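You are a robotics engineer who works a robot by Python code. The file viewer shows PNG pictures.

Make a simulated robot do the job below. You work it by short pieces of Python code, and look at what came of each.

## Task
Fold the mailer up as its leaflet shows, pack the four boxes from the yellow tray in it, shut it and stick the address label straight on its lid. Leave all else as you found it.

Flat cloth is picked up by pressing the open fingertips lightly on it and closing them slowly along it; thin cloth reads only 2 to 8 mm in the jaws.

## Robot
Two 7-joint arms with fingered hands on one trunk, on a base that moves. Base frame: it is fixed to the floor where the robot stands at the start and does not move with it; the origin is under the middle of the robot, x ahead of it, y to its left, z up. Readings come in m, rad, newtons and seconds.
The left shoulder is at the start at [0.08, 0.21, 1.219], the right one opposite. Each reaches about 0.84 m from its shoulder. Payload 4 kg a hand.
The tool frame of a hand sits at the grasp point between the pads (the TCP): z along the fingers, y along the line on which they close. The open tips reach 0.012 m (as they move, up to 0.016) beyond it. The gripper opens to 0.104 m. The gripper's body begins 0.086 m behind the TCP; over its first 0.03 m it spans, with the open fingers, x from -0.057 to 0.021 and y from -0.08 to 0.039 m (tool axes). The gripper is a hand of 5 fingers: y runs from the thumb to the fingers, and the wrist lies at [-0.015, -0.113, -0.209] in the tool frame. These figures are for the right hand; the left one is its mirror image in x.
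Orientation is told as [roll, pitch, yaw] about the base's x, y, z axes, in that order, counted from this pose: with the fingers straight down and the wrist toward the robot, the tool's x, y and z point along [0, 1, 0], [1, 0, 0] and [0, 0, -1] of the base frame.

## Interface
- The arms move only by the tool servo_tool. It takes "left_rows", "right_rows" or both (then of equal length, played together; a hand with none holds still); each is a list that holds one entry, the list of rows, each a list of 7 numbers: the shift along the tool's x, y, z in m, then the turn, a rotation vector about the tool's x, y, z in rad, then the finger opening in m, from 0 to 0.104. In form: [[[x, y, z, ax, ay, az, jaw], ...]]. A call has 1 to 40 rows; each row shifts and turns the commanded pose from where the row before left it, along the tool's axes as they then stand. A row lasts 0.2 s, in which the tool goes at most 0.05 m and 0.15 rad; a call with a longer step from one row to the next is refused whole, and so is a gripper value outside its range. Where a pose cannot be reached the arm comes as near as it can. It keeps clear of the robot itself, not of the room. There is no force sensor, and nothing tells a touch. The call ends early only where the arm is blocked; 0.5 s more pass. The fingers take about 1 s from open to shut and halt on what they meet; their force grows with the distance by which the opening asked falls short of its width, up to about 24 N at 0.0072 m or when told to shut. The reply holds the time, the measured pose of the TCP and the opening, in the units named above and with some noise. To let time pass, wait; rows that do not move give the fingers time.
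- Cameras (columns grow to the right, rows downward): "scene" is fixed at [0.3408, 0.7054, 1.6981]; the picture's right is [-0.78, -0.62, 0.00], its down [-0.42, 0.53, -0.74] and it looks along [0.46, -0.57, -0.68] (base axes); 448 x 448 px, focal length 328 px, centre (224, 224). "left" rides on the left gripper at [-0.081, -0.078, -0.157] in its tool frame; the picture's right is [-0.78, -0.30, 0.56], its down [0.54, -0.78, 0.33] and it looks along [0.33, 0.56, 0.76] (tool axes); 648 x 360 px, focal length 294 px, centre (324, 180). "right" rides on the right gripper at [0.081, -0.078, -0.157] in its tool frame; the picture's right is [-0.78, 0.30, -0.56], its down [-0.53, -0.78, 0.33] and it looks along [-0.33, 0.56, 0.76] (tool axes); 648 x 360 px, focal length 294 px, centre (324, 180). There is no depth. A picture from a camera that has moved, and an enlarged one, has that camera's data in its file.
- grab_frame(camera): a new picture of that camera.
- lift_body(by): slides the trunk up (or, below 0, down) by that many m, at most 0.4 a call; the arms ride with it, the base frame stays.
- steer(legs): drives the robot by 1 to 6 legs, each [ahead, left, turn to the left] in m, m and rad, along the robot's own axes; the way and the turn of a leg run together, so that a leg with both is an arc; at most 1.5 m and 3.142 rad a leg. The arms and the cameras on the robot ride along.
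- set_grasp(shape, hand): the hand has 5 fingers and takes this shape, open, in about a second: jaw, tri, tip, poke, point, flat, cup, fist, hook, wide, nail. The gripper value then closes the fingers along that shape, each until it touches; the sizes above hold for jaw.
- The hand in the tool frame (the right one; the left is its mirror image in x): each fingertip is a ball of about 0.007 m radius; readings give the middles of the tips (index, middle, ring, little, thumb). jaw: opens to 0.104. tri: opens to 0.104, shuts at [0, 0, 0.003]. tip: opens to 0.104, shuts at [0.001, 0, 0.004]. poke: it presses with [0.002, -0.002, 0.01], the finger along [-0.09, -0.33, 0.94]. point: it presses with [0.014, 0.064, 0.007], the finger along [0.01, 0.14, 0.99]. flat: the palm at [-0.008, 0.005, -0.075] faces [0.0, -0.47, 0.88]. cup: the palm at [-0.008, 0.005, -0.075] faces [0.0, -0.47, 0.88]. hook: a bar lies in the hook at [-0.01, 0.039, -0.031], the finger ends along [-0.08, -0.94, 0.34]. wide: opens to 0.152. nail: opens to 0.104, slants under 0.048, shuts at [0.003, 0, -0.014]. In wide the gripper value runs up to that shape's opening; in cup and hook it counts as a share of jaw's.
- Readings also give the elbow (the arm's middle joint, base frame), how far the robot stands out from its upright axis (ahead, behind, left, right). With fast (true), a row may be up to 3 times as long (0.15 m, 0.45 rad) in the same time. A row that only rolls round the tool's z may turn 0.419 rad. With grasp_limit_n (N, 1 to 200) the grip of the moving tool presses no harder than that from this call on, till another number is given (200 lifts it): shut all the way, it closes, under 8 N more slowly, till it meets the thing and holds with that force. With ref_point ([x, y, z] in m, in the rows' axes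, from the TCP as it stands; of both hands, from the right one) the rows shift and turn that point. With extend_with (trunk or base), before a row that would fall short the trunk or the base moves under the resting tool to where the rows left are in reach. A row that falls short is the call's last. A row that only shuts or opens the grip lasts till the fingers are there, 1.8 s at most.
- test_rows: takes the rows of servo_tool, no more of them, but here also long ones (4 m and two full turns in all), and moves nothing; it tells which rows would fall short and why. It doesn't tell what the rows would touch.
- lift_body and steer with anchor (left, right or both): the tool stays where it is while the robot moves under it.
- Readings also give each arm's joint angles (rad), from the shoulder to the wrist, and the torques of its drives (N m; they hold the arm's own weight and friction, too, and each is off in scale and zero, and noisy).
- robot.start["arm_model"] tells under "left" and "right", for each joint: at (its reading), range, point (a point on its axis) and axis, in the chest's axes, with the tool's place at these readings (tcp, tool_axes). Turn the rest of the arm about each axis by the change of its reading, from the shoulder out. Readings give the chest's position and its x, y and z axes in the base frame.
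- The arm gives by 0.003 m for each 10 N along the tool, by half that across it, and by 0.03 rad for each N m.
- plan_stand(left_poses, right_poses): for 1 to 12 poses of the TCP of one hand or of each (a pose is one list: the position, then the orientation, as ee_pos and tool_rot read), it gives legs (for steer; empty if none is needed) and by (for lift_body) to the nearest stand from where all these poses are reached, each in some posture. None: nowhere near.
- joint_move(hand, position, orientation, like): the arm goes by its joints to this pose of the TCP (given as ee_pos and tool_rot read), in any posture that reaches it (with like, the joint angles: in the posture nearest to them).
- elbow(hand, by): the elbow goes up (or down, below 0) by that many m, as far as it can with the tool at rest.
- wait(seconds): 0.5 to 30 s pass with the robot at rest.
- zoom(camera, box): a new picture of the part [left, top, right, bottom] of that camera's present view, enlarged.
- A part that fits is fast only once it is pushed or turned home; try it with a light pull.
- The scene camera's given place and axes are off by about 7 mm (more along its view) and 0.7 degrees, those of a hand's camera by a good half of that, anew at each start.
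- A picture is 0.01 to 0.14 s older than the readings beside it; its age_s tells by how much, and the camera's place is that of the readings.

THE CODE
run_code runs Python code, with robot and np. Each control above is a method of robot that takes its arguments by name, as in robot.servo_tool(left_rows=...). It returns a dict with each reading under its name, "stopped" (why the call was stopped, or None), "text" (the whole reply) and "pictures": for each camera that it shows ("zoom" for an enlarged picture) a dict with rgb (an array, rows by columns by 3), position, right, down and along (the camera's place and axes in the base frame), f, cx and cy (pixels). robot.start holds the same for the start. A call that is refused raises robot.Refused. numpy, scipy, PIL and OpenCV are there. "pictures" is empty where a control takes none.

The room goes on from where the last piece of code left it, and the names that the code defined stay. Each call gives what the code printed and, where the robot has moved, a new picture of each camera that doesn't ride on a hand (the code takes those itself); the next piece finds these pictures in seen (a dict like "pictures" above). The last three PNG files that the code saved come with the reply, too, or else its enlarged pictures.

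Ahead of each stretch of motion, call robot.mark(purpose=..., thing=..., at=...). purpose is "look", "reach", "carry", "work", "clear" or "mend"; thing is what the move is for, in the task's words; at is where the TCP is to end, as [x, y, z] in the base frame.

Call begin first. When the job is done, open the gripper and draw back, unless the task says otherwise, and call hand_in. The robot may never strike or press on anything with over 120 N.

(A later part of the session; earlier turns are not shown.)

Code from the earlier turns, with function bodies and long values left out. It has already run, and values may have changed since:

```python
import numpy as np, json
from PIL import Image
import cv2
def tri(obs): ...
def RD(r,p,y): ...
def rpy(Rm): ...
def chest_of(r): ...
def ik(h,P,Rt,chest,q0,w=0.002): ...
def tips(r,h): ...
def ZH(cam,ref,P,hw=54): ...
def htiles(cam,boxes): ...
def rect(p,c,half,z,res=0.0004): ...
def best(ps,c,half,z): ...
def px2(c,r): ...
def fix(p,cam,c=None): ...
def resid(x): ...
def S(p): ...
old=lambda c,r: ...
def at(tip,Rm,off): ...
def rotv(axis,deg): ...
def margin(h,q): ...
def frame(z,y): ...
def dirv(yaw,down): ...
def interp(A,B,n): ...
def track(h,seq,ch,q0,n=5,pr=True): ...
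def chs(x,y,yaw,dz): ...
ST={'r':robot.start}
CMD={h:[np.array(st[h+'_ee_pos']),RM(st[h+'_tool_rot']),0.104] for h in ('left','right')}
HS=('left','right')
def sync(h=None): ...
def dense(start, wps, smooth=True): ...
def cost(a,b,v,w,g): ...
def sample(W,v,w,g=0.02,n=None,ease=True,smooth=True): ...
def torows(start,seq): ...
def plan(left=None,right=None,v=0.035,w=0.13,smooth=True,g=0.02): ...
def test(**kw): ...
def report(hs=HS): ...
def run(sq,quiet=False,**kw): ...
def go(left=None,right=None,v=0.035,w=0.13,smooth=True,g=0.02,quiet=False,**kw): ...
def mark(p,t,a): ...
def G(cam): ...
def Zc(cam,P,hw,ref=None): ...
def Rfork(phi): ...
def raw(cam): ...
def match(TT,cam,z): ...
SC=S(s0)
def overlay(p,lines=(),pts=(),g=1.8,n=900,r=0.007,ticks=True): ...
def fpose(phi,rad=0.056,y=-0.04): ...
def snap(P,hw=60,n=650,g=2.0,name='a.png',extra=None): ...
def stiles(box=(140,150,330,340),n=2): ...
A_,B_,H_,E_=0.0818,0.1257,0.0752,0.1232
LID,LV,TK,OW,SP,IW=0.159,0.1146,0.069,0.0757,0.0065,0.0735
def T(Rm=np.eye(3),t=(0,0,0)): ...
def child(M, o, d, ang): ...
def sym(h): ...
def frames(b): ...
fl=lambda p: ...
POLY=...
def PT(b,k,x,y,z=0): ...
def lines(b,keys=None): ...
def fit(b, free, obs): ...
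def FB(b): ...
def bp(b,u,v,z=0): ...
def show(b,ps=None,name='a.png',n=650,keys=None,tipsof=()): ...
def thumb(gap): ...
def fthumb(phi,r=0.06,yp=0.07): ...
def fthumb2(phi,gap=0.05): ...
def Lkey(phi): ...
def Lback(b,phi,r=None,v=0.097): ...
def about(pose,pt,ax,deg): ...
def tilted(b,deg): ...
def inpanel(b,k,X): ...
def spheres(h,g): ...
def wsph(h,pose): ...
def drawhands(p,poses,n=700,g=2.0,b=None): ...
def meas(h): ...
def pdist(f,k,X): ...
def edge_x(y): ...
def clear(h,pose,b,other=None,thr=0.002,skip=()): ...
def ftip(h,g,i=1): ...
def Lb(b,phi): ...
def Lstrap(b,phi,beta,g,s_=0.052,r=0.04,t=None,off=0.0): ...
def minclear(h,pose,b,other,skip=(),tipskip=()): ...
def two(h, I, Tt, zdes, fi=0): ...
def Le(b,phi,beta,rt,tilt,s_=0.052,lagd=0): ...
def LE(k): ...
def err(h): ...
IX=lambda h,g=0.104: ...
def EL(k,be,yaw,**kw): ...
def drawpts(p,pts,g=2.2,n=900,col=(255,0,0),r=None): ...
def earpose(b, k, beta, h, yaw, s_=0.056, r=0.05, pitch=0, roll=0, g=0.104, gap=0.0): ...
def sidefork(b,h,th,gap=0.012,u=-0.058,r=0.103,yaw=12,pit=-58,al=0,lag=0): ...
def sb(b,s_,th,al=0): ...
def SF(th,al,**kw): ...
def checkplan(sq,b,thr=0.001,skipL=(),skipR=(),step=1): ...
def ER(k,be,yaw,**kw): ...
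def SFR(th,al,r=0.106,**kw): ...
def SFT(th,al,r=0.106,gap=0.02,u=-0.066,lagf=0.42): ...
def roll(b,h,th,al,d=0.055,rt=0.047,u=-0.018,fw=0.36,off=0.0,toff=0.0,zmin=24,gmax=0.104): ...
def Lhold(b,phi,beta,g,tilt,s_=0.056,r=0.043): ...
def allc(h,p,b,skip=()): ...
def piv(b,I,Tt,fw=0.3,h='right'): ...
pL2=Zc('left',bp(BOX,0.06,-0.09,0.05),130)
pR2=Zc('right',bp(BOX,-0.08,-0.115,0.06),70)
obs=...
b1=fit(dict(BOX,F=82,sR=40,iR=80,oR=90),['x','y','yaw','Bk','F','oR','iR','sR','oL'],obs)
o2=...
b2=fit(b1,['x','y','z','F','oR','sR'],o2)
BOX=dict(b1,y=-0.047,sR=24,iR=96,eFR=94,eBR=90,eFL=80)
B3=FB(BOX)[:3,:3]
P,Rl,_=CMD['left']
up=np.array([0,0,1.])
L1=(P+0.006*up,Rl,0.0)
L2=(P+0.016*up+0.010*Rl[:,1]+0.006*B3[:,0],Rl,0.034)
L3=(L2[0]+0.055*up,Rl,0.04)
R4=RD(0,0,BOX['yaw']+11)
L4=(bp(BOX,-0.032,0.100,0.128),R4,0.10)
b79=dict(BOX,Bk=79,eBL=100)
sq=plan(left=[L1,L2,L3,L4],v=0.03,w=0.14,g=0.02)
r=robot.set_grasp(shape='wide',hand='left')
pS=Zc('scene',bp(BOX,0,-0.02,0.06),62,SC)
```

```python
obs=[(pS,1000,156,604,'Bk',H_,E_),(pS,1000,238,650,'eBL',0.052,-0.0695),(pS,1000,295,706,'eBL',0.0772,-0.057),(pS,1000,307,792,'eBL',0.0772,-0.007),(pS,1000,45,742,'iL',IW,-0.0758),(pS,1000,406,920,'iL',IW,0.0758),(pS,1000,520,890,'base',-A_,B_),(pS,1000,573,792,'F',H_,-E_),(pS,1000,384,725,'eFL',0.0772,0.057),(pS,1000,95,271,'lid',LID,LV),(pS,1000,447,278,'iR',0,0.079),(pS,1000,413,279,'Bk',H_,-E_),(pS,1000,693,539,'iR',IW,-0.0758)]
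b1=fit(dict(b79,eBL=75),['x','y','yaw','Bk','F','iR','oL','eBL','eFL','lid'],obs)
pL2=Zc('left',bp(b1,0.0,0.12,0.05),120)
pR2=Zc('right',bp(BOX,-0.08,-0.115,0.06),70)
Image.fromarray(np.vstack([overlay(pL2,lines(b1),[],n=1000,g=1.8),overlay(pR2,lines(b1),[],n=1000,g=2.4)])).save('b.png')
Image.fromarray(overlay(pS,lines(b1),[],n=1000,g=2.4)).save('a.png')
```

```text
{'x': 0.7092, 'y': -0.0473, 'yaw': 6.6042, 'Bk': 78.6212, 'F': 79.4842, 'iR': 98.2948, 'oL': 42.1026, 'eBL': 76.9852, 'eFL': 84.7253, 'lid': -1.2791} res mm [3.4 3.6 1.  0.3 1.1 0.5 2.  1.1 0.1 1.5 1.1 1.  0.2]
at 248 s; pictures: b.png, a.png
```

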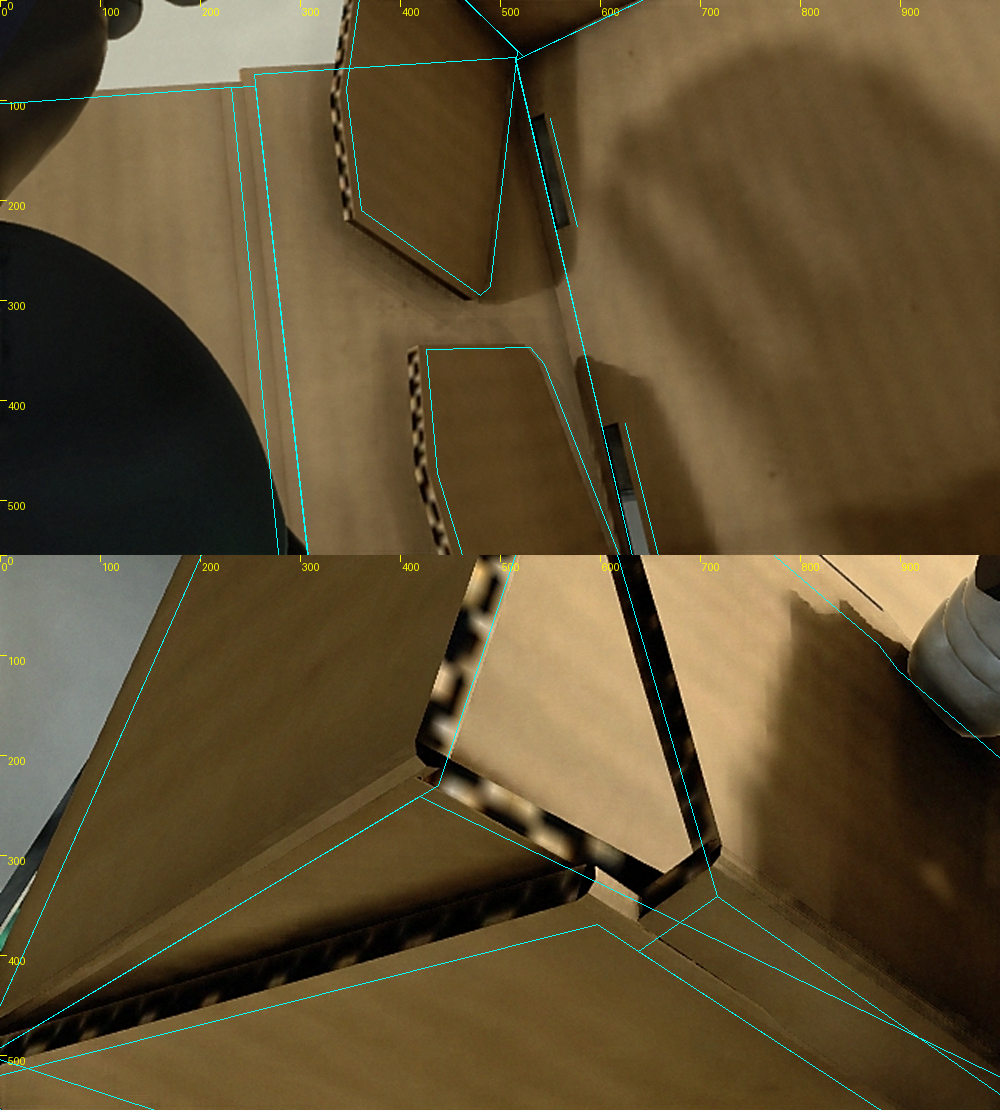

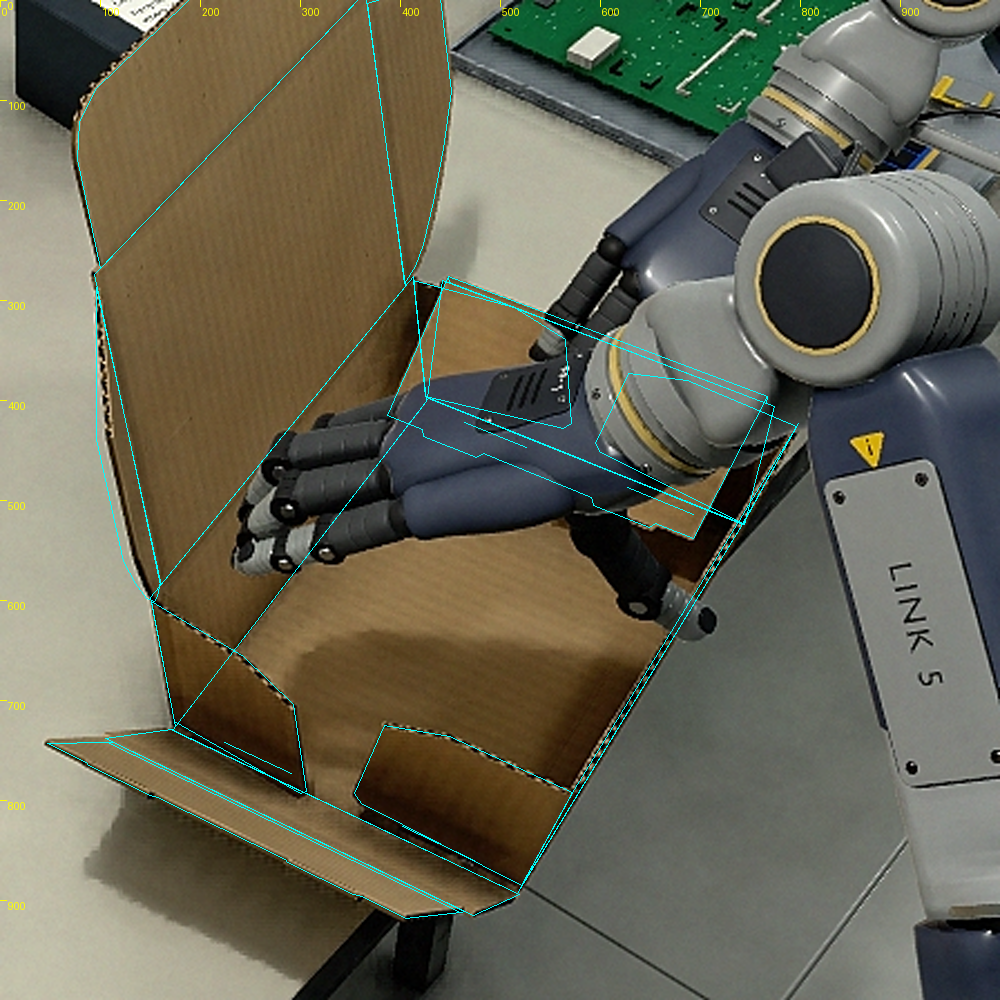

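```python
for a_,b_,k in (((238,650),(335,90),(0.052,-0.0695)),((295,706),(347,219),(0.0772,-0.057))):
    X,e=tri([(pS,a_[0]*pS['rgb'].shape[1]/1000,a_[1]*pS['rgb'].shape[1]/1000),(pL2,b_[0]*pL2['rgb'].shape[1]/1000,b_[1]*pL2['rgb'].shape[1]/1000)]); print(X,e,PT(b1,'eBL',*k))
BOX=dict(b1,y=-0.0452); Bi=np.linalg.inv(FB(BOX)); B3=FB(BOX)[:3,:3]
WZ=lambda g:0.0
def wide2(I,Tt):
    d=np.array(I)-np.array(Tt); g=float(np.clip(np.linalg.norm(d)-0.0155,0,0.152))
    M=np.array([0.0106,g/2+0.006,-0.0111+WZ(g)]); Tm=np.array([-0.002,-g/2-0.0085,-0.0146+WZ(g)]); a=M-Tm; a/=np.linalg.norm(a); zt=np.array([0,0,1.]); zd=-up
    Rm=frame(zd-d*(zd@d)/(d@d),d)@frame(zt-a*(zt@a),a).T
    return at(I,Rm,M),Rm,g
def hold2(b,Bk,be,F,dz=0,off=0,vt=0.095):
    I=PT(dict(b,Bk=Bk,eBL=be),'eBL',0.048,-0.0698)+up*(0.007+dz); Tt=PT(dict(b,F=F),'F',0.062,-vt,-0.009-off)+up*max(dz,0)
    return wide2(I,Tt)
h0=hold2(BOX,78.6,77,79.5,dz=0.003,off=0.003); print(h0[0],np.degrees(rpy(h0[1])),h0[2])
hm=(h0[0]+up*0.022,h0[1],0.151)
test(left=[hm,h0])
mark('reach','front wall and back-left ear of the mailer',h0[0])
go(left=[hm,h0],v=0.02,w=0.1,grasp_limit_n=4); print(ST['r']['left_fingertips'])
pS=Zc('scene',bp(BOX,0,0.09,0.06),37,SC); pL2=Zc('left',PT(BOX,'eBL',0.048,-0.0698),60); pR2=Zc('right',PT(BOX,'eBL',0.048,-0.0698),60)
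tp=tips(ST['r'],'left')
Image.fromarray(np.hstack([overlay(pS,lines(BOX),tp,n=800,g=2.2),cv2.resize(np.vstack([overlay(q,lines(BOX),tp,n=720,g=1.8) for q in (pL2,pR2)]),(720,800))])).save('a.png')
print((np.linalg.inv(frames(BOX)['eBL'])@np.r_[tp[1],1]).round(4),(np.linalg.inv(frames(BOX)['F'])@np.r_[tp[4],1]).round(4))
```

```text
[0.74   0.0934 0.8823] [0.0015, 0.0015] [0.7392 0.092  0.8791]
[0.71   0.0969 0.8743] [0.0, 0.0] [0.7122 0.0946 0.8717]
[0.6735 0.0625 0.8633] [  0.8279 -10.4337  16.1952] 0.14607646272600833
5 rows; every row is in reach
left fingertips at the last pose, as now bent (base frame): [[0.75, 0.079, 0.892], [0.745, 0.095, 0.889], [0.741, 0.111, 0.893], [0.726, 0.124, 0.911], [0.593, 0.036, 0.863]]
left P [0.6728 0.0615 0.8672] err mm [-0.7 -1.   3.9] rot err deg [-0.3  0.4 -0.2] gap 0.1504 q [-0.26  0.05 -0.27  1.93 -0.56 -1.39  0.74] tq [ 2.2  3.8  0.4  2.4 -0.8  0.7 -0.1]
[[-0.0061, 0.0789, -0.0119], [0.0108, 0.0814, -0.0116], [0.0278, 0.078, -0.011], [0.0438, 0.0732, -0.0322], [0.0007, -0.0833, -0.015]]
[ 0.049  -0.084   0.0007  1.    ] [ 0.0702 -0.0968 -0.0131  1.    ]
at 250 s; pictures: scene, a.png
```

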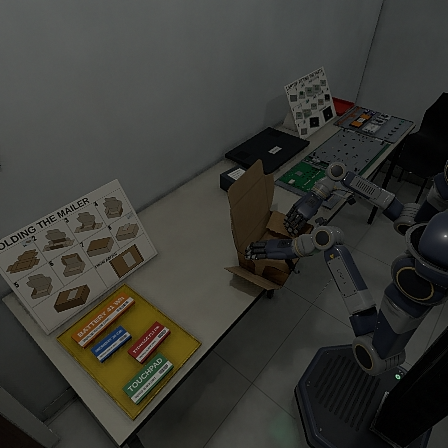

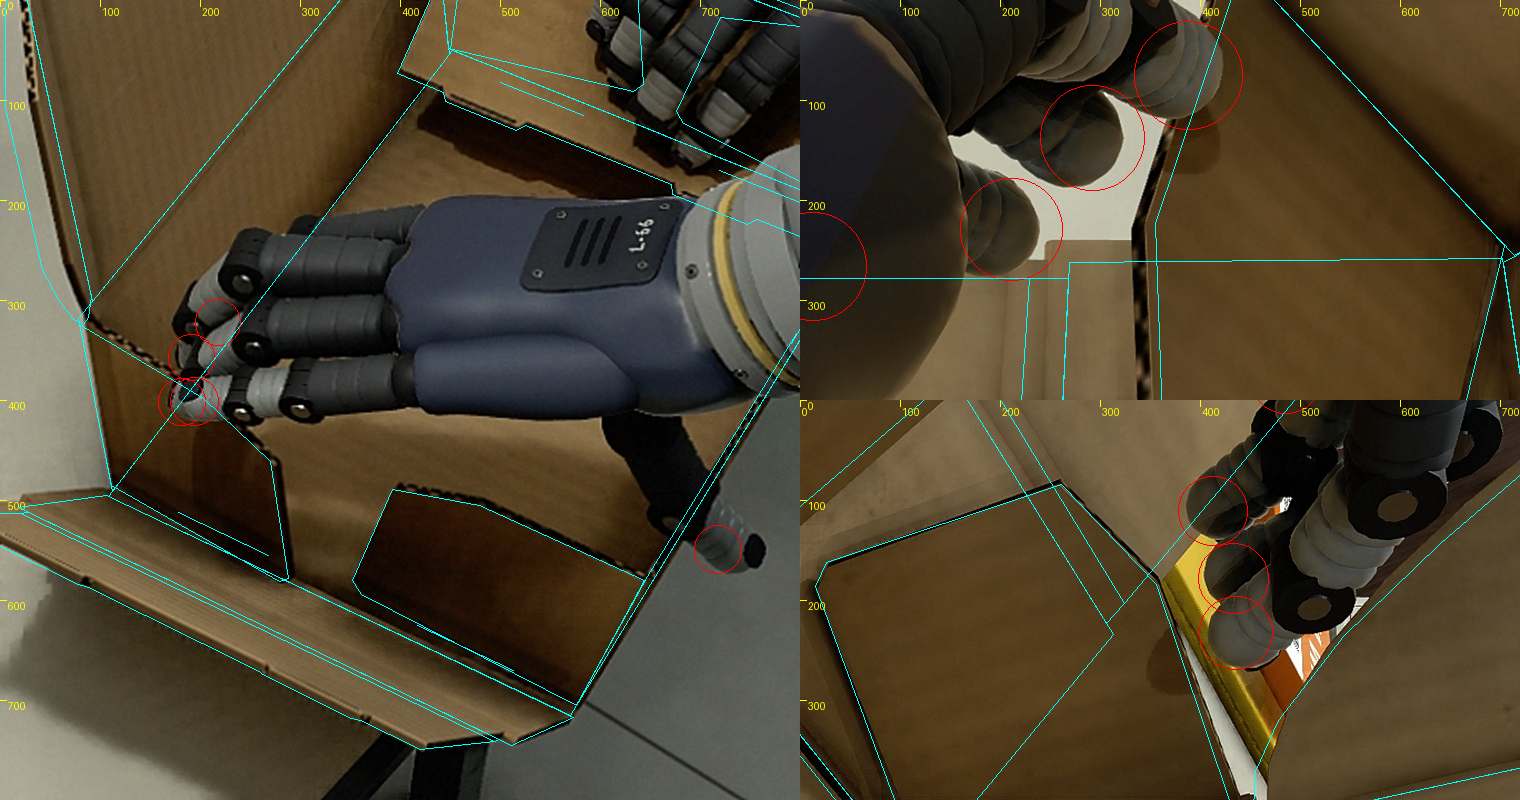

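```python
def hold2(b,Bk,be,F,dz=0,off=0,vt=0.095,rt=0.068):
    I=PT(dict(b,Bk=Bk,eBL=be),'eBL',0.048,-0.0698)+up*(0.007+dz); Tt=PT(dict(b,F=F),'F',rt,-vt,-0.009-off)
    return wide2(I,Tt)
h1=hold2(BOX,78.6,77,79.5,dz=0.0,off=0.003); h2=hold2(BOX,84,82,85,dz=0.0,off=0.002,rt=0.067)
print(h1[2],h2[2])
mark('work','front and back walls of the mailer',h2[0])
go(left=[h1,h2],v=0.004,w=0.05,g=0.005); print(ST['r']['left_fingertips']); report(['right'])
def look3(b,Pc,hs=37,hl=90,hr=70,Pr=None,tipsof='left'):
    global pS,pL2,pR2
    pS=Zc('scene',Pc,hs,SC); pL2=Zc('left',Pc,hl); pR2=Zc('right',Pc if Pr is None else Pr,hr)
    tp=tips(ST['r'],tipsof) if tipsof else []; ln=lines(b) if b else []
    Image.fromarray(np.hstack([overlay(pS,ln,tp,n=800,g=2.2),cv2.resize(np.vstack([overlay(q,ln,tp,n=720,g=1.8) for q in (pL2,pR2)]),(720,800))])).save('a.png')
bb=dict(BOX,Bk=84,eBL=82,F=85)
look3(bb,bp(BOX,0.0,0.11,0.06),hl=110)
tp=tips(ST['r'],'left')
print((np.linalg.inv(frames(bb)['eBL'])@np.r_[tp[1],1]).round(4),(np.linalg.inv(frames(bb)['F'])@np.r_[tp[4],1]).round(4))
```

```text
0.14628885755634624 0.13002697421436377
left P [0.6716 0.0604 0.8641] err mm [-0.6  0.3  2.1] rot err deg [0.  0.2 0. ] gap 0.1467 q [-0.26  0.08 -0.26  1.92 -0.52 -1.42  0.72] tq [ 1.2  4.6 -0.4  4.1 -0.7  0.7  0. ]
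[[-0.0065, 0.0784, -0.0108], [0.0105, 0.0802, -0.0116], [0.0277, 0.0762, -0.0094], [0.0443, 0.0719, -0.0314], [-0.0002, -0.0806, -0.0131]]
right P [ 0.6938 -0.1549  0.8576] err mm [-1.8 -0.4  3.5] rot err deg [ 0.2 -0.3  0.4] gap 0.0525 q [ 0.72  0.44 -0.83  1.57  1.06 -1.47 -1.45] tq [-0.1  6.4  0.5  3.3  0.5  0.   0. ]
[ 0.041  -0.0812 -0.0027  1.    ] [ 0.0676 -0.0962 -0.0182  1.    ]
at 252 s; pictures: scene, a.png
```

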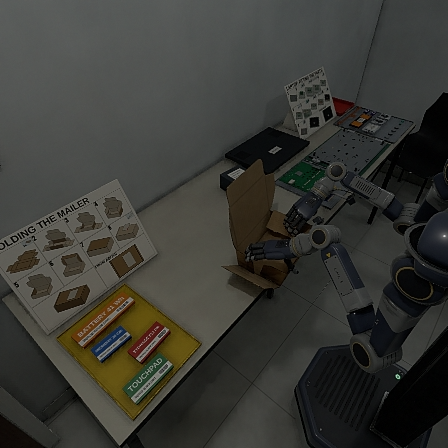

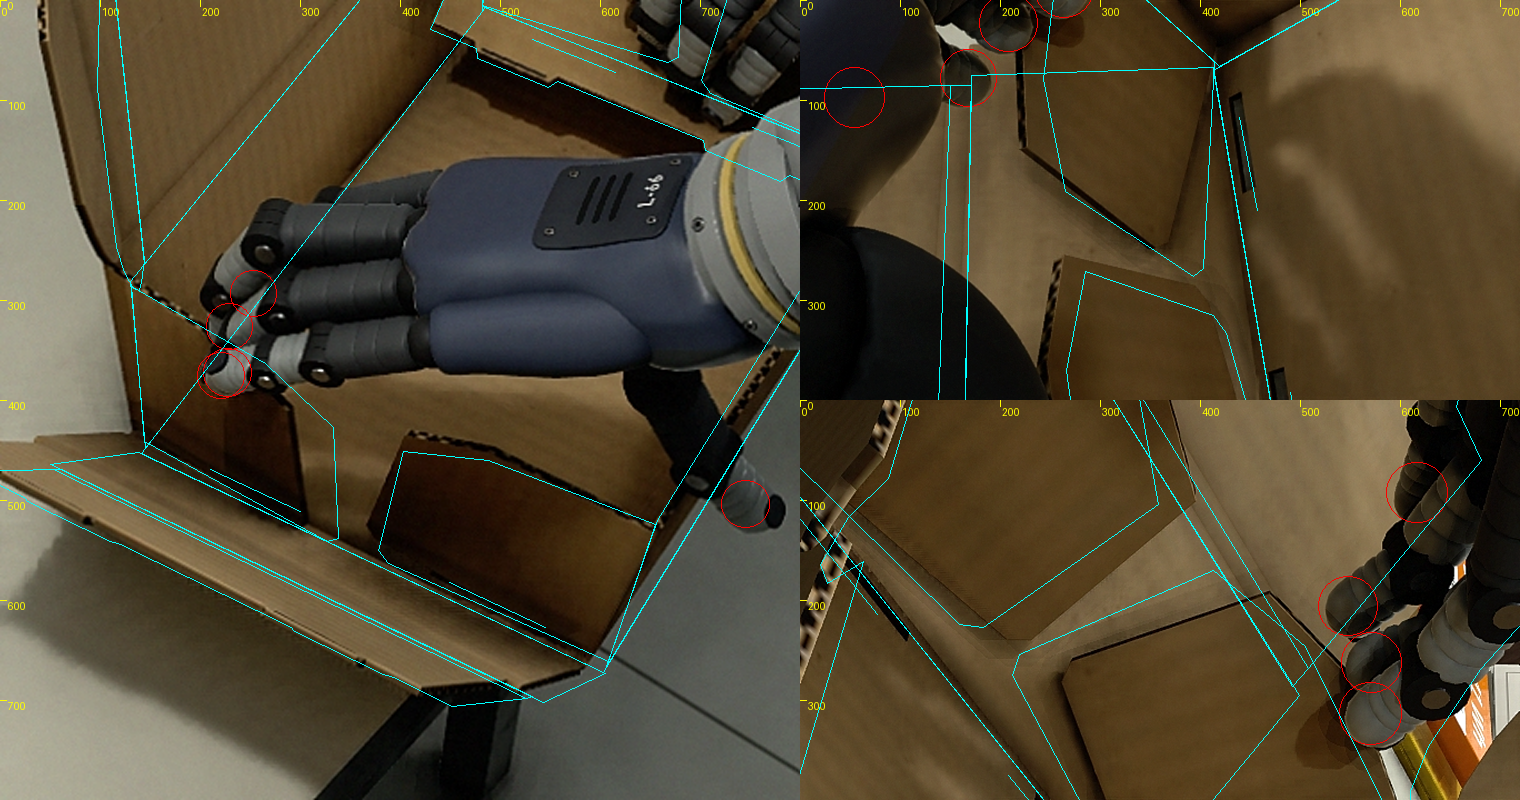

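```python
BU=dict(BOX)
e1=roll(BU,'right',th=90,al=104,d=0.058,rt=0.052,u=-0.028,fw=0.3,toff=0.001)
print(e1[0]-CMD['right'][0],e1[2])
h3=hold2(BOX,84,82,85,dz=-0.001,off=0.002,rt=0.068)
mark('work','front and back walls of the mailer',h3[0])
go(right=[e1],v=0.008,w=0.05,g=0.005)
r=robot.servo_tool(left_rows=[[[0,0,0,0,0,0,CMD['left'][2]]]*2],grasp_limit_n=7); ST['r']=r; report(['left']); print(r['left_fingertips'])
look3(bb,bp(BOX,0.0,0.11,0.06),hl=110)
tp=tips(ST['r'],'left')
print((np.linalg.inv(frames(bb)['eBL'])@np.r_[tp[1],1]).round(4),(np.linalg.inv(frames(bb)['F'])@np.r_[tp[4],1]).round(4))
```

```text
[-0.0007  0.0075  0.014 ] 0.060635053216983925
right P [ 0.6929 -0.1469  0.8686] err mm [-1.9  0.2  0.6] rot err deg [ 0.1 -0.   0.1] gap 0.0575 q [ 0.73  0.43 -0.76  1.5   1.25 -1.49 -1.53] tq [-1.1  7.3  0.6  4.1  1.2  0.4  0.1]
left P [0.672  0.0606 0.8652] err mm [-0.2  0.5  3.2] rot err deg [ 0.2 -0.  -0.1] gap 0.1433 q [-0.26  0.08 -0.26  1.92 -0.52 -1.42  0.71] tq [ 0.8  3.4 -0.8  3.9 -0.3  0.6  0.1]
[[-0.0054, 0.0753, -0.009], [0.0115, 0.0795, -0.0098], [0.0275, 0.0739, -0.0079], [0.0439, 0.0696, -0.0281], [0.0039, -0.0767, -0.0096]]
[ 0.0413 -0.0808 -0.0035  1.    ] [ 0.0652 -0.1013 -0.0144  1.    ]
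at 255 s; pictures: scene, a.png
```

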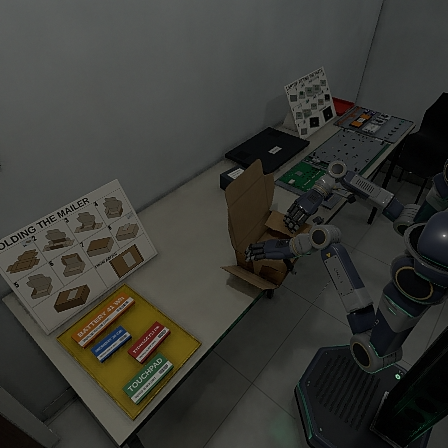

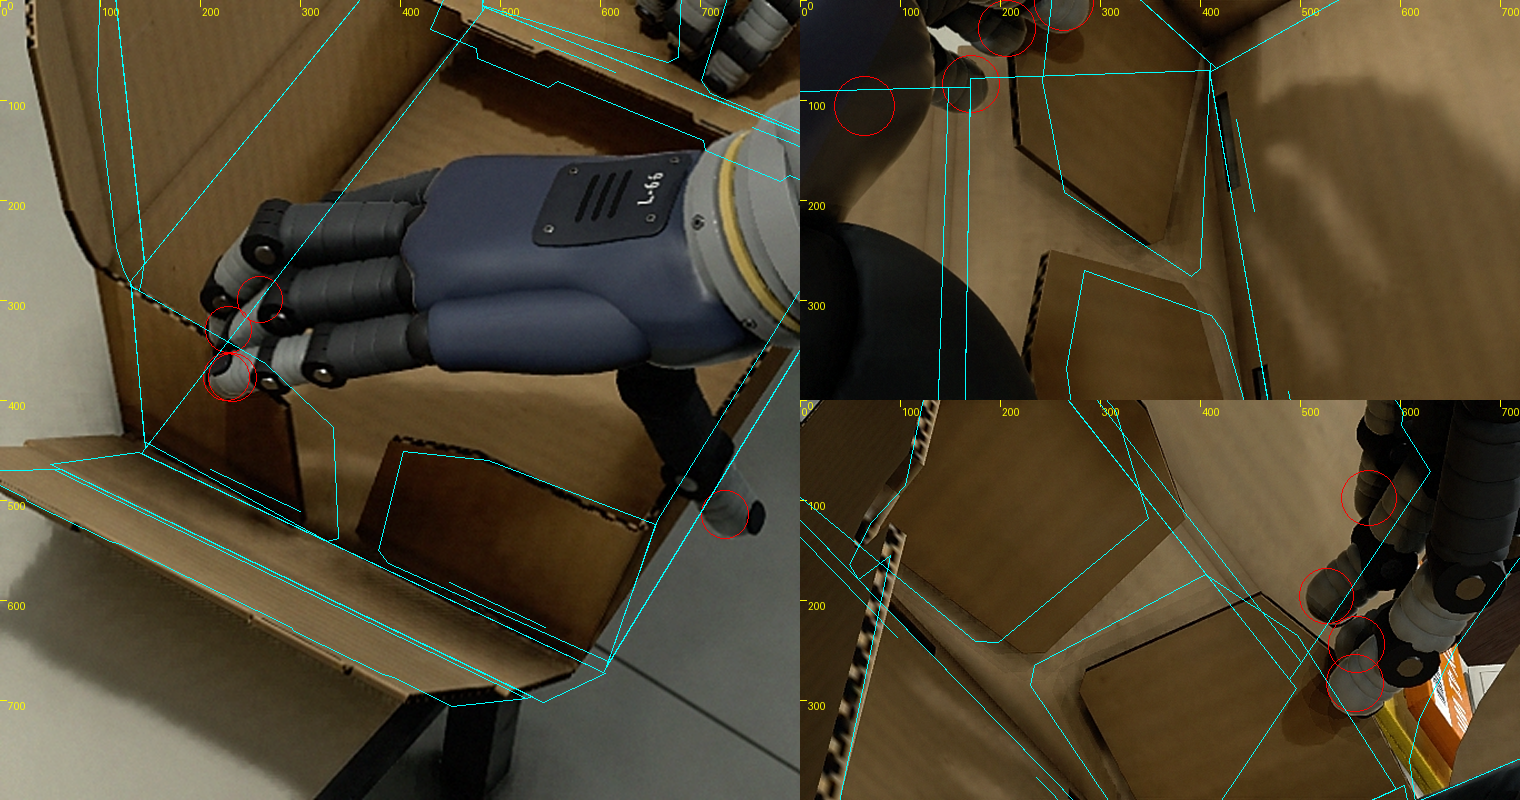

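```python
pW=Zc('scene',bp(BOX,0,-0.02,0.06),62,SC)
Image.fromarray(overlay(pW,[],[],n=1000,g=2.4)).save('b.png')
pR3=Zc('right',bp(BOX,-0.08,-0.115,0.06),70)
Image.fromarray(np.vstack([overlay(pL2,[],[],n=1000,g=1.8),overlay(pR3,[],[],n=1000,g=2.4)])).save('a.png')
```

```text
at 255 s; pictures: b.png, a.png
```

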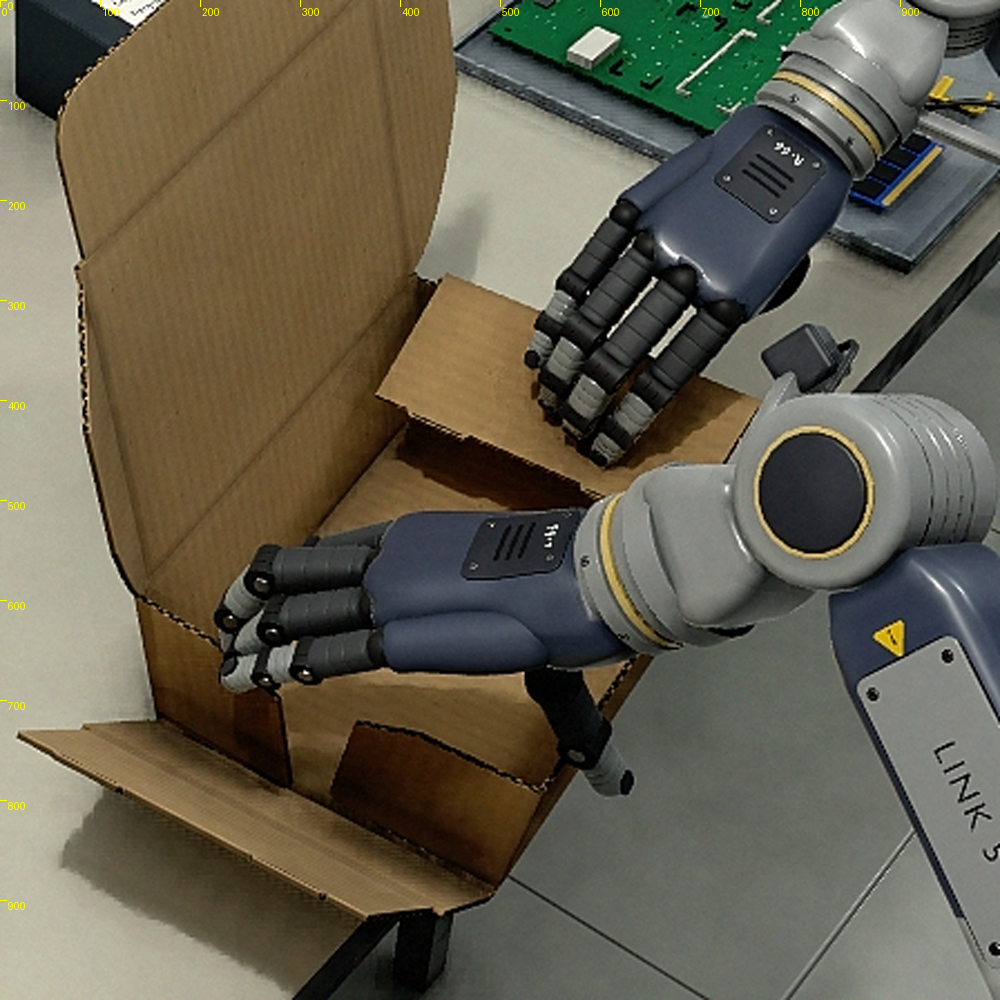

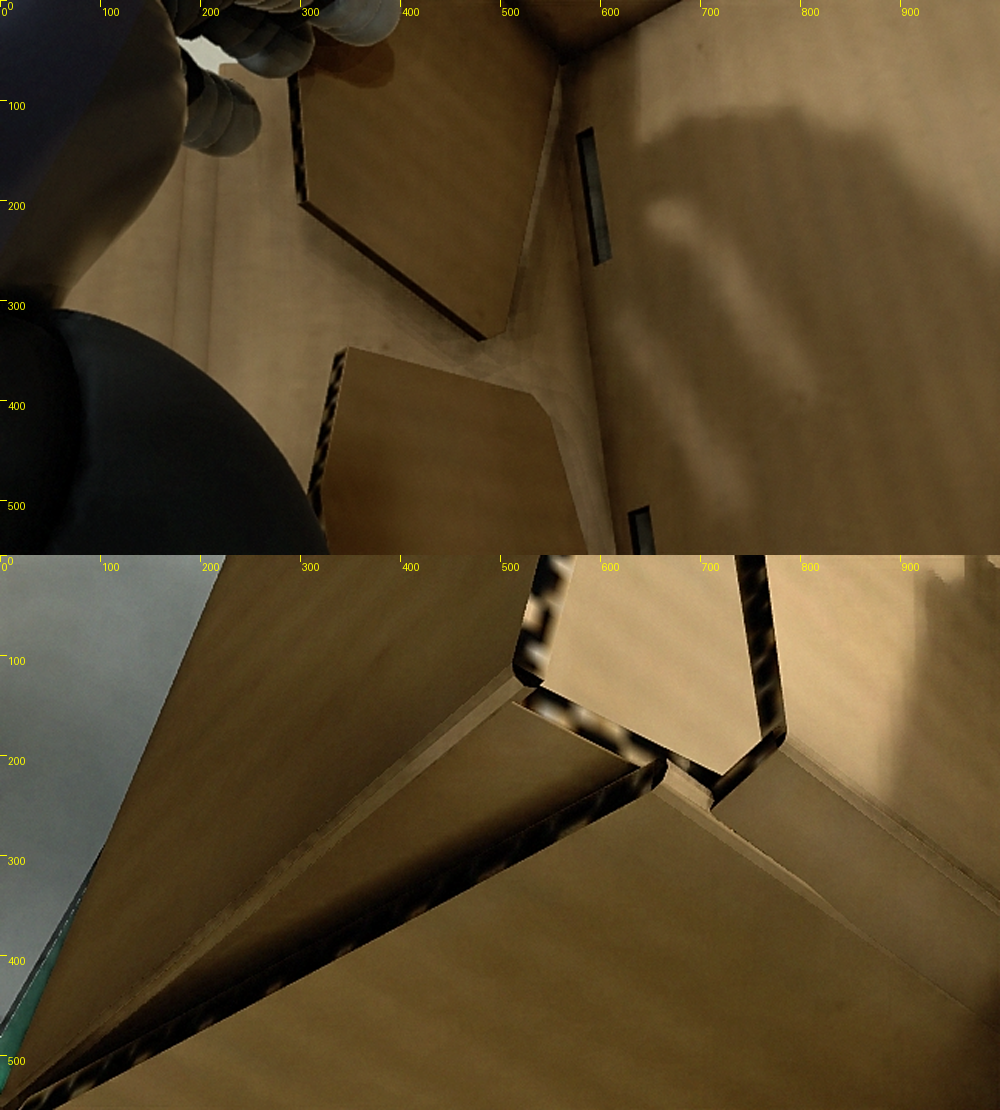

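```python
obs=[(pW,1000,137,595,'Bk',H_,E_),(pW,1000,290,783,'eBL',0.0772,-0.007),(pW,1000,18,733,'iL',IW,-0.0758),(pW,1000,368,917,'iL',IW,0.0758),(pW,1000,497,890,'base',-A_,B_),(pW,1000,543,788,'F',H_,-E_),(pW,1000,357,722,'eFL',0.0772,0.057),(pW,1000,78,264,'lid',LID,LV),(pW,1000,445,274,'iR',0,0.079),(pW,1000,415,274,'Bk',H_,-E_),(pW,1000,377,396,'iR',IW,0.0758),(pL2,1000,302,203,'eBL',0.0772,-0.057),(pL2,1000,342,349,'eFL',0.0772,0.057),(pL2,1000,585,130,'base',0.0595,0.1195),(pL2,1000,602,263,'base',0.0265,0.1195)]
b1=fit(dict(BOX,iR=85),['x','y','yaw','Bk','F','iR','oL','eBL','eFL'],obs)
tp=tips(ST['r'],'left')
print((np.linalg.inv(frames(b1)['eBL'])@np.r_[tp[1],1]).round(4),(np.linalg.inv(frames(b1)['F'])@np.r_[tp[4],1]).round(4))
print([(np.linalg.inv(FB(b1))@np.r_[t,1]).round(4) for t in tp])
Image.fromarray(overlay(pW,lines(b1),tp,n=1000,g=2.4)).save('b.png')
```

```text
{'x': 0.7135, 'y': -0.0429, 'yaw': 4.8733, 'Bk': 78.9733, 'F': 80.2626, 'iR': 82.7363, 'oL': 42.0433, 'eBL': 78.1453, 'eFL': 83.938} res mm [2.2 2.1 0.5 0.4 3.1 1.1 1.4 1.7 1.6 2.4 0.6 2.6 2.4 3.7 3.8]
[ 0.0563 -0.0753  0.0029  1.    ] [ 0.0674 -0.0963 -0.0163  1.    ]
[array([0.0407, 0.1146, 0.083 , 1.    ]), array([0.0416, 0.1319, 0.0845, 1.    ]), array([0.0334, 0.1467, 0.0822, 1.    ]), array([0.0236, 0.1613, 0.1019, 1.    ]), array([-0.1093,  0.0963,  0.0637,  1.    ])]
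at 255 s; pictures: b.png
```

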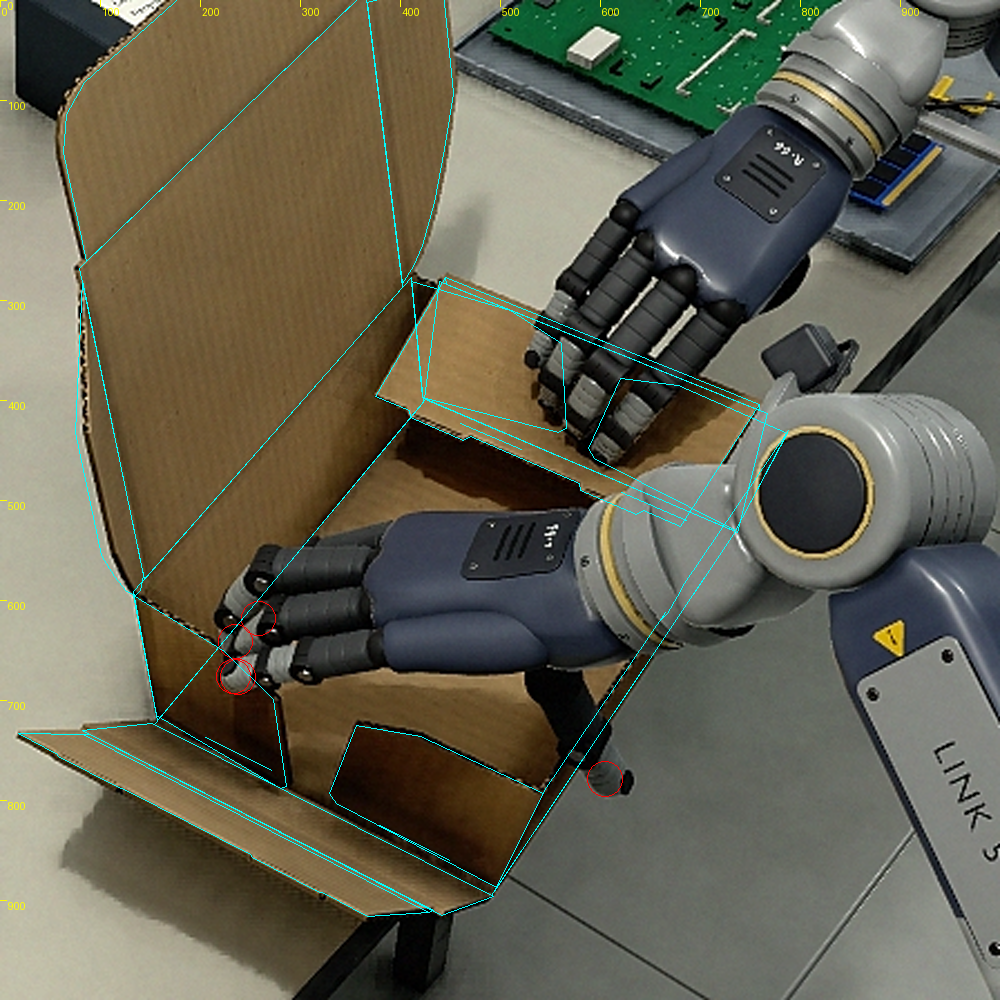

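```python
BOX=dict(b1); Bi=np.linalg.inv(FB(BOX)); B3=FB(BOX)[:3,:3]; BU=dict(BOX)
WZ=lambda g:float(np.interp(g,[0.105,0.12,0.134,0.142,0.151],[0.015,0.0115,0.007,0.004,0]))
e2=roll(BU,'right',th=90,al=80,d=0.058,rt=0.055,u=-0.028,fw=0.3,toff=0.001)
print(e2[0]-CMD['right'][0],e2[2],np.degrees(rpy(e2[1])))
def hold3(b,Bk,be,F,dz,toff,zt):
    I=PT(dict(b,Bk=Bk,eBL=be),'eBL',0.055,-0.0755,0.002)+up*dz; Tt=PT(dict(b,F=F),'F',0.066,-0.0963,-toff); Tt[2]=0.801+zt
    return wide2(I,Tt)
h4=hold3(BOX,84,81,85,-0.002,0.0145,0.064); h5=hold3(BOX,89,84,89,-0.002,0.013,0.065)
for h_ in (h4,h5): print(h_[0]-CMD['left'][0],h_[2],np.degrees(rpy(h_[1])))
print(np.degrees(rpy(CMD['left'][1])))
mark('work','front and back walls of the mailer',h5[0])
go(right=[e2],v=0.01,w=0.09,g=0.006)
print(ST['r']['left_finger_gap'])
go(left=[h4,h5],v=0.003,w=0.03,g=0.004,grasp_limit_n=16); print(ST['r']['left_fingertips'])
bb=dict(BOX,Bk=89,eBL=84,F=89)
look3(bb,bp(BOX,0.0,0.11,0.06),hl=110)
tp=tips(ST['r'],'left')
print((np.linalg.inv(frames(bb)['eBL'])@np.r_[tp[1],1]).round(4),(np.linalg.inv(frames(bb)['F'])@np.r_[tp[4],1]).round(4))
pW=Zc('scene',bp(BOX,0,-0.02,0.06),62,SC)
Image.fromarray(overlay(pW,[],[],n=1000,g=2.4)).save('b.png')
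```

```text
[ 0.0015 -0.0001  0.0139] 0.06651666161260489 [-14.1586 -33.5465  90.212 ]
[0.0013 0.0032 0.0071] 0.12665784846921013 [ 0.6606 -7.3601 13.448 ]
[0.0004 0.0015 0.0092] 0.11274587607354224 [ 0.5727 -5.7639 13.0597]
[ 0.6583 -7.507  15.5283]
right P [ 0.6941 -0.145   0.883 ] err mm [-2.2  2.1  1.1] rot err deg [-0.  -0.2 -0. ] gap 0.0659 q [ 0.75  0.39 -0.66  1.39  1.48 -1.5  -1.64] tq [ 0.   7.3  0.7  4.   0.8  0.4 -0. ]
0.1422
left P [0.6742 0.0629 0.8714] err mm [1.6 1.3 0.2] rot err deg [-0.1 -0.3  0.1] gap 0.1074 q [-0.24  0.09 -0.24  1.94 -0.45 -1.44  0.64] tq [ 1.4  5.5 -0.3  5.8 -0.7  0.8 -0. ]
[[-0.0058, 0.0575, 0.0008], [0.0108, 0.0627, -0.0012], [0.027, 0.0645, -0.0017], [0.0428, 0.0608, -0.0222], [0.0004, -0.046, 0.0031]]
[ 0.0536 -0.0773  0.0004  1.    ] [ 0.0624 -0.1026  0.0077  1.    ]
at 260 s; pictures: scene, a.png, b.png
```

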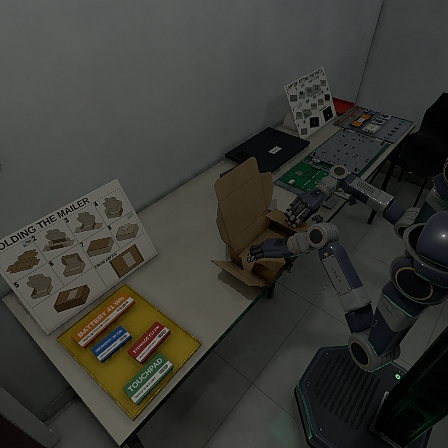

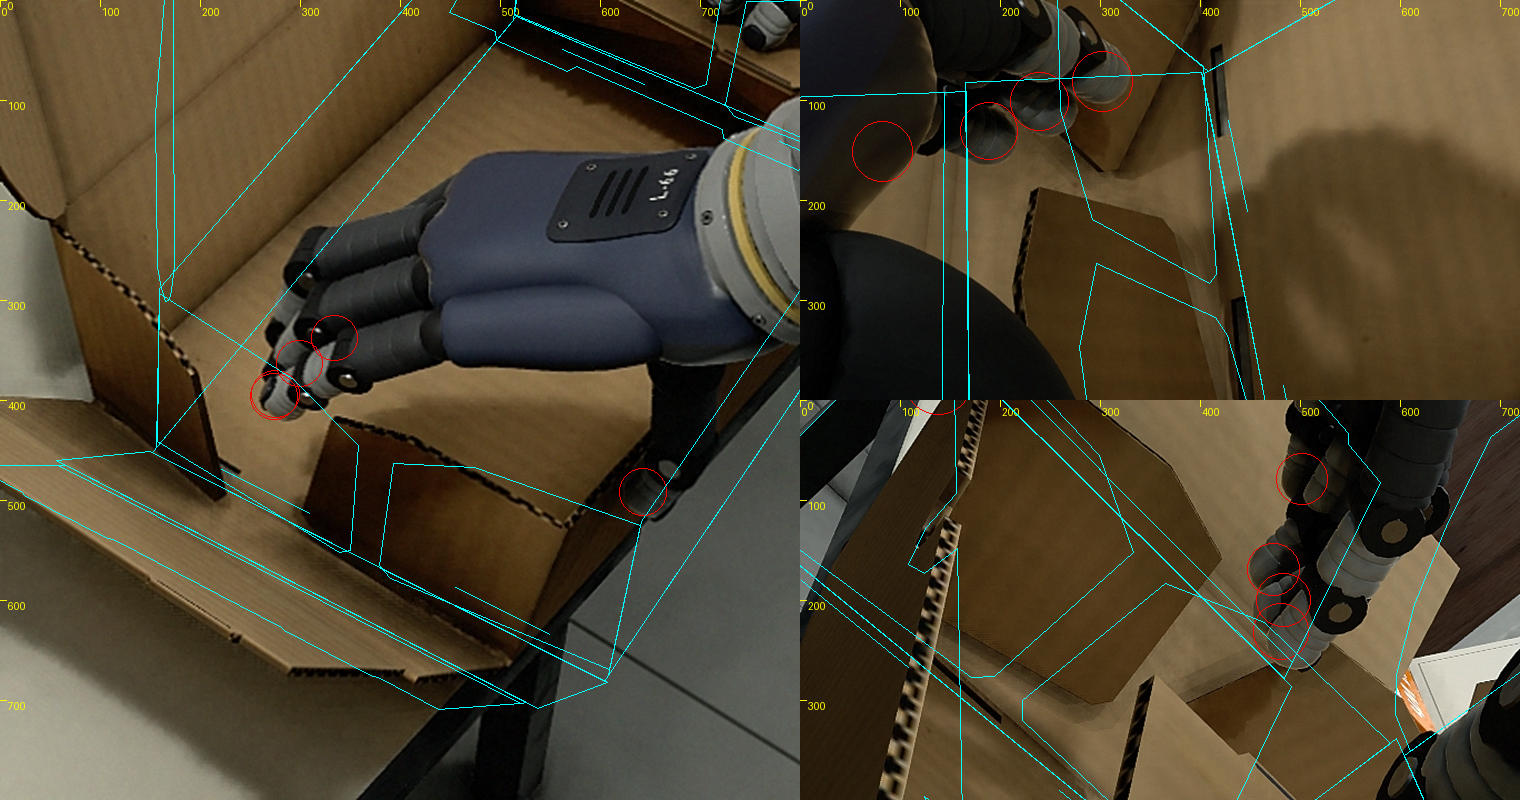

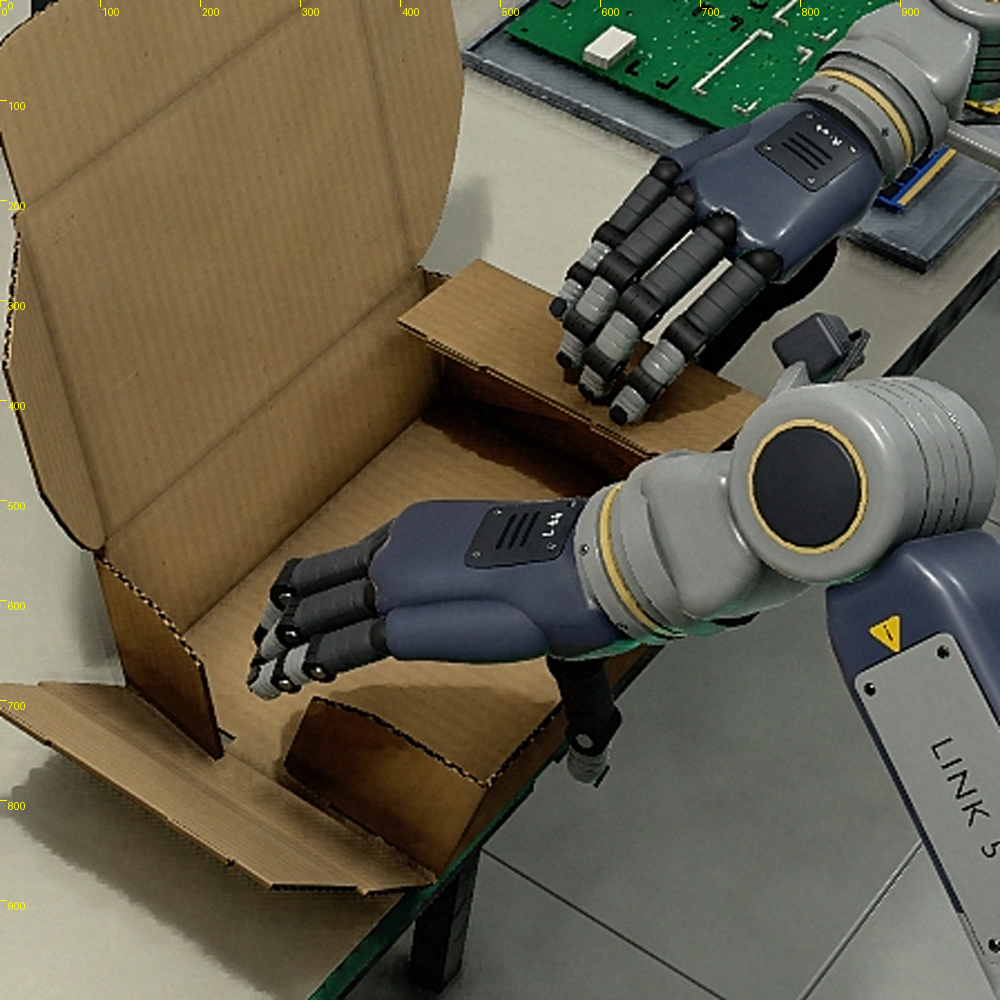

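```python
obs=[(pW,1000,99,556,'Bk',H_,E_),(pW,1000,203,662,'eBL',0.0772,-0.057),(pW,1000,220,755,'eBL',0.0772,-0.007),(pW,1000,270,888,'iL',IW,0.0758),(pW,1000,437,880,'base',-A_,B_),(pW,1000,487,786,'F',H_,-E_),(pW,1000,315,700,'eFL',0.0772,0.057),(pW,1000,15,215,'lid',LID,LV),(pW,1000,481,260,'iR',0,0.079),(pW,1000,422,269,'Bk',H_,-E_),(pW,1000,399,320,'iR',IW,0.0758),(pW,1000,128,686,'base',A_,B_)]
b1=fit(dict(BOX,x=0.73,yaw=-2,iR=55,Bk=72),['x','y','yaw','Bk','F','iR','oR','oL','eBL','eFL'],obs)
pL=G('left'); pR=G('right')
show(b1,(pW,pL,pR),tipsof=['left','right'])
for h in HS: print([(np.linalg.inv(FB(b1))@np.r_[t,1])[:3].round(4) for t in tips(ST['r'],h)])
report()
pZ=Zc('scene',bp(b1,0.03,-0.11,0.06),37,SC); pR3=Zc('right',bp(b1,-0.04,-0.115,0.06),150)
Image.fromarray(np.hstack([overlay(pZ,[],[],n=700,g=2.6),cv2.resize(overlay(pR3,[],[],n=1000,g=2.0),(1260,700))])).save('b.png')
```

```text
{'x': 0.7268, 'y': -0.0389, 'yaw': -1.3522, 'Bk': 73.4505, 'F': 78.2482, 'iR': 64.5036, 'oR': 81.6329, 'oL': 41.2713, 'eBL': 71.9177, 'eFL': 84.7016} res mm [3.2 1.3 1.2 0.7 1.3 1.  0.3 1.5 0.6 1.1 0.9 1.2]
[array([0.0019, 0.1093, 0.0756]), array([0.0026, 0.1266, 0.0782]), array([0.0002, 0.1427, 0.079 ]), array([-0.0094,  0.1564,  0.0991]), array([-0.099 ,  0.0896,  0.0625])]
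[array([-0.0364, -0.0712,  0.0978]), array([-0.02  , -0.0734,  0.102 ]), array([-0.006 , -0.0762,  0.1091]), array([ 0.0058, -0.0835,  0.1226]), array([-0.0291, -0.1407,  0.055 ])]
left P [0.6742 0.0629 0.8714] err mm [1.6 1.3 0.2] rot err deg [-0.1 -0.3  0.1] gap 0.1074 q [-0.24  0.09 -0.24  1.94 -0.45 -1.44  0.64] tq [ 1.4  5.5 -0.3  5.8 -0.7  0.8 -0. ]
right P [ 0.6937 -0.1456  0.8811] err mm [-2.6  1.5 -0.8] rot err deg [ 0.1 -0.1 -0. ] gap 0.0658 q [ 0.75  0.39 -0.66  1.39  1.48 -1.51 -1.63] tq [0.3 7.9 0.7 4.  0.8 0.2 0. ]
at 260 s; pictures: a.png, b.png
```

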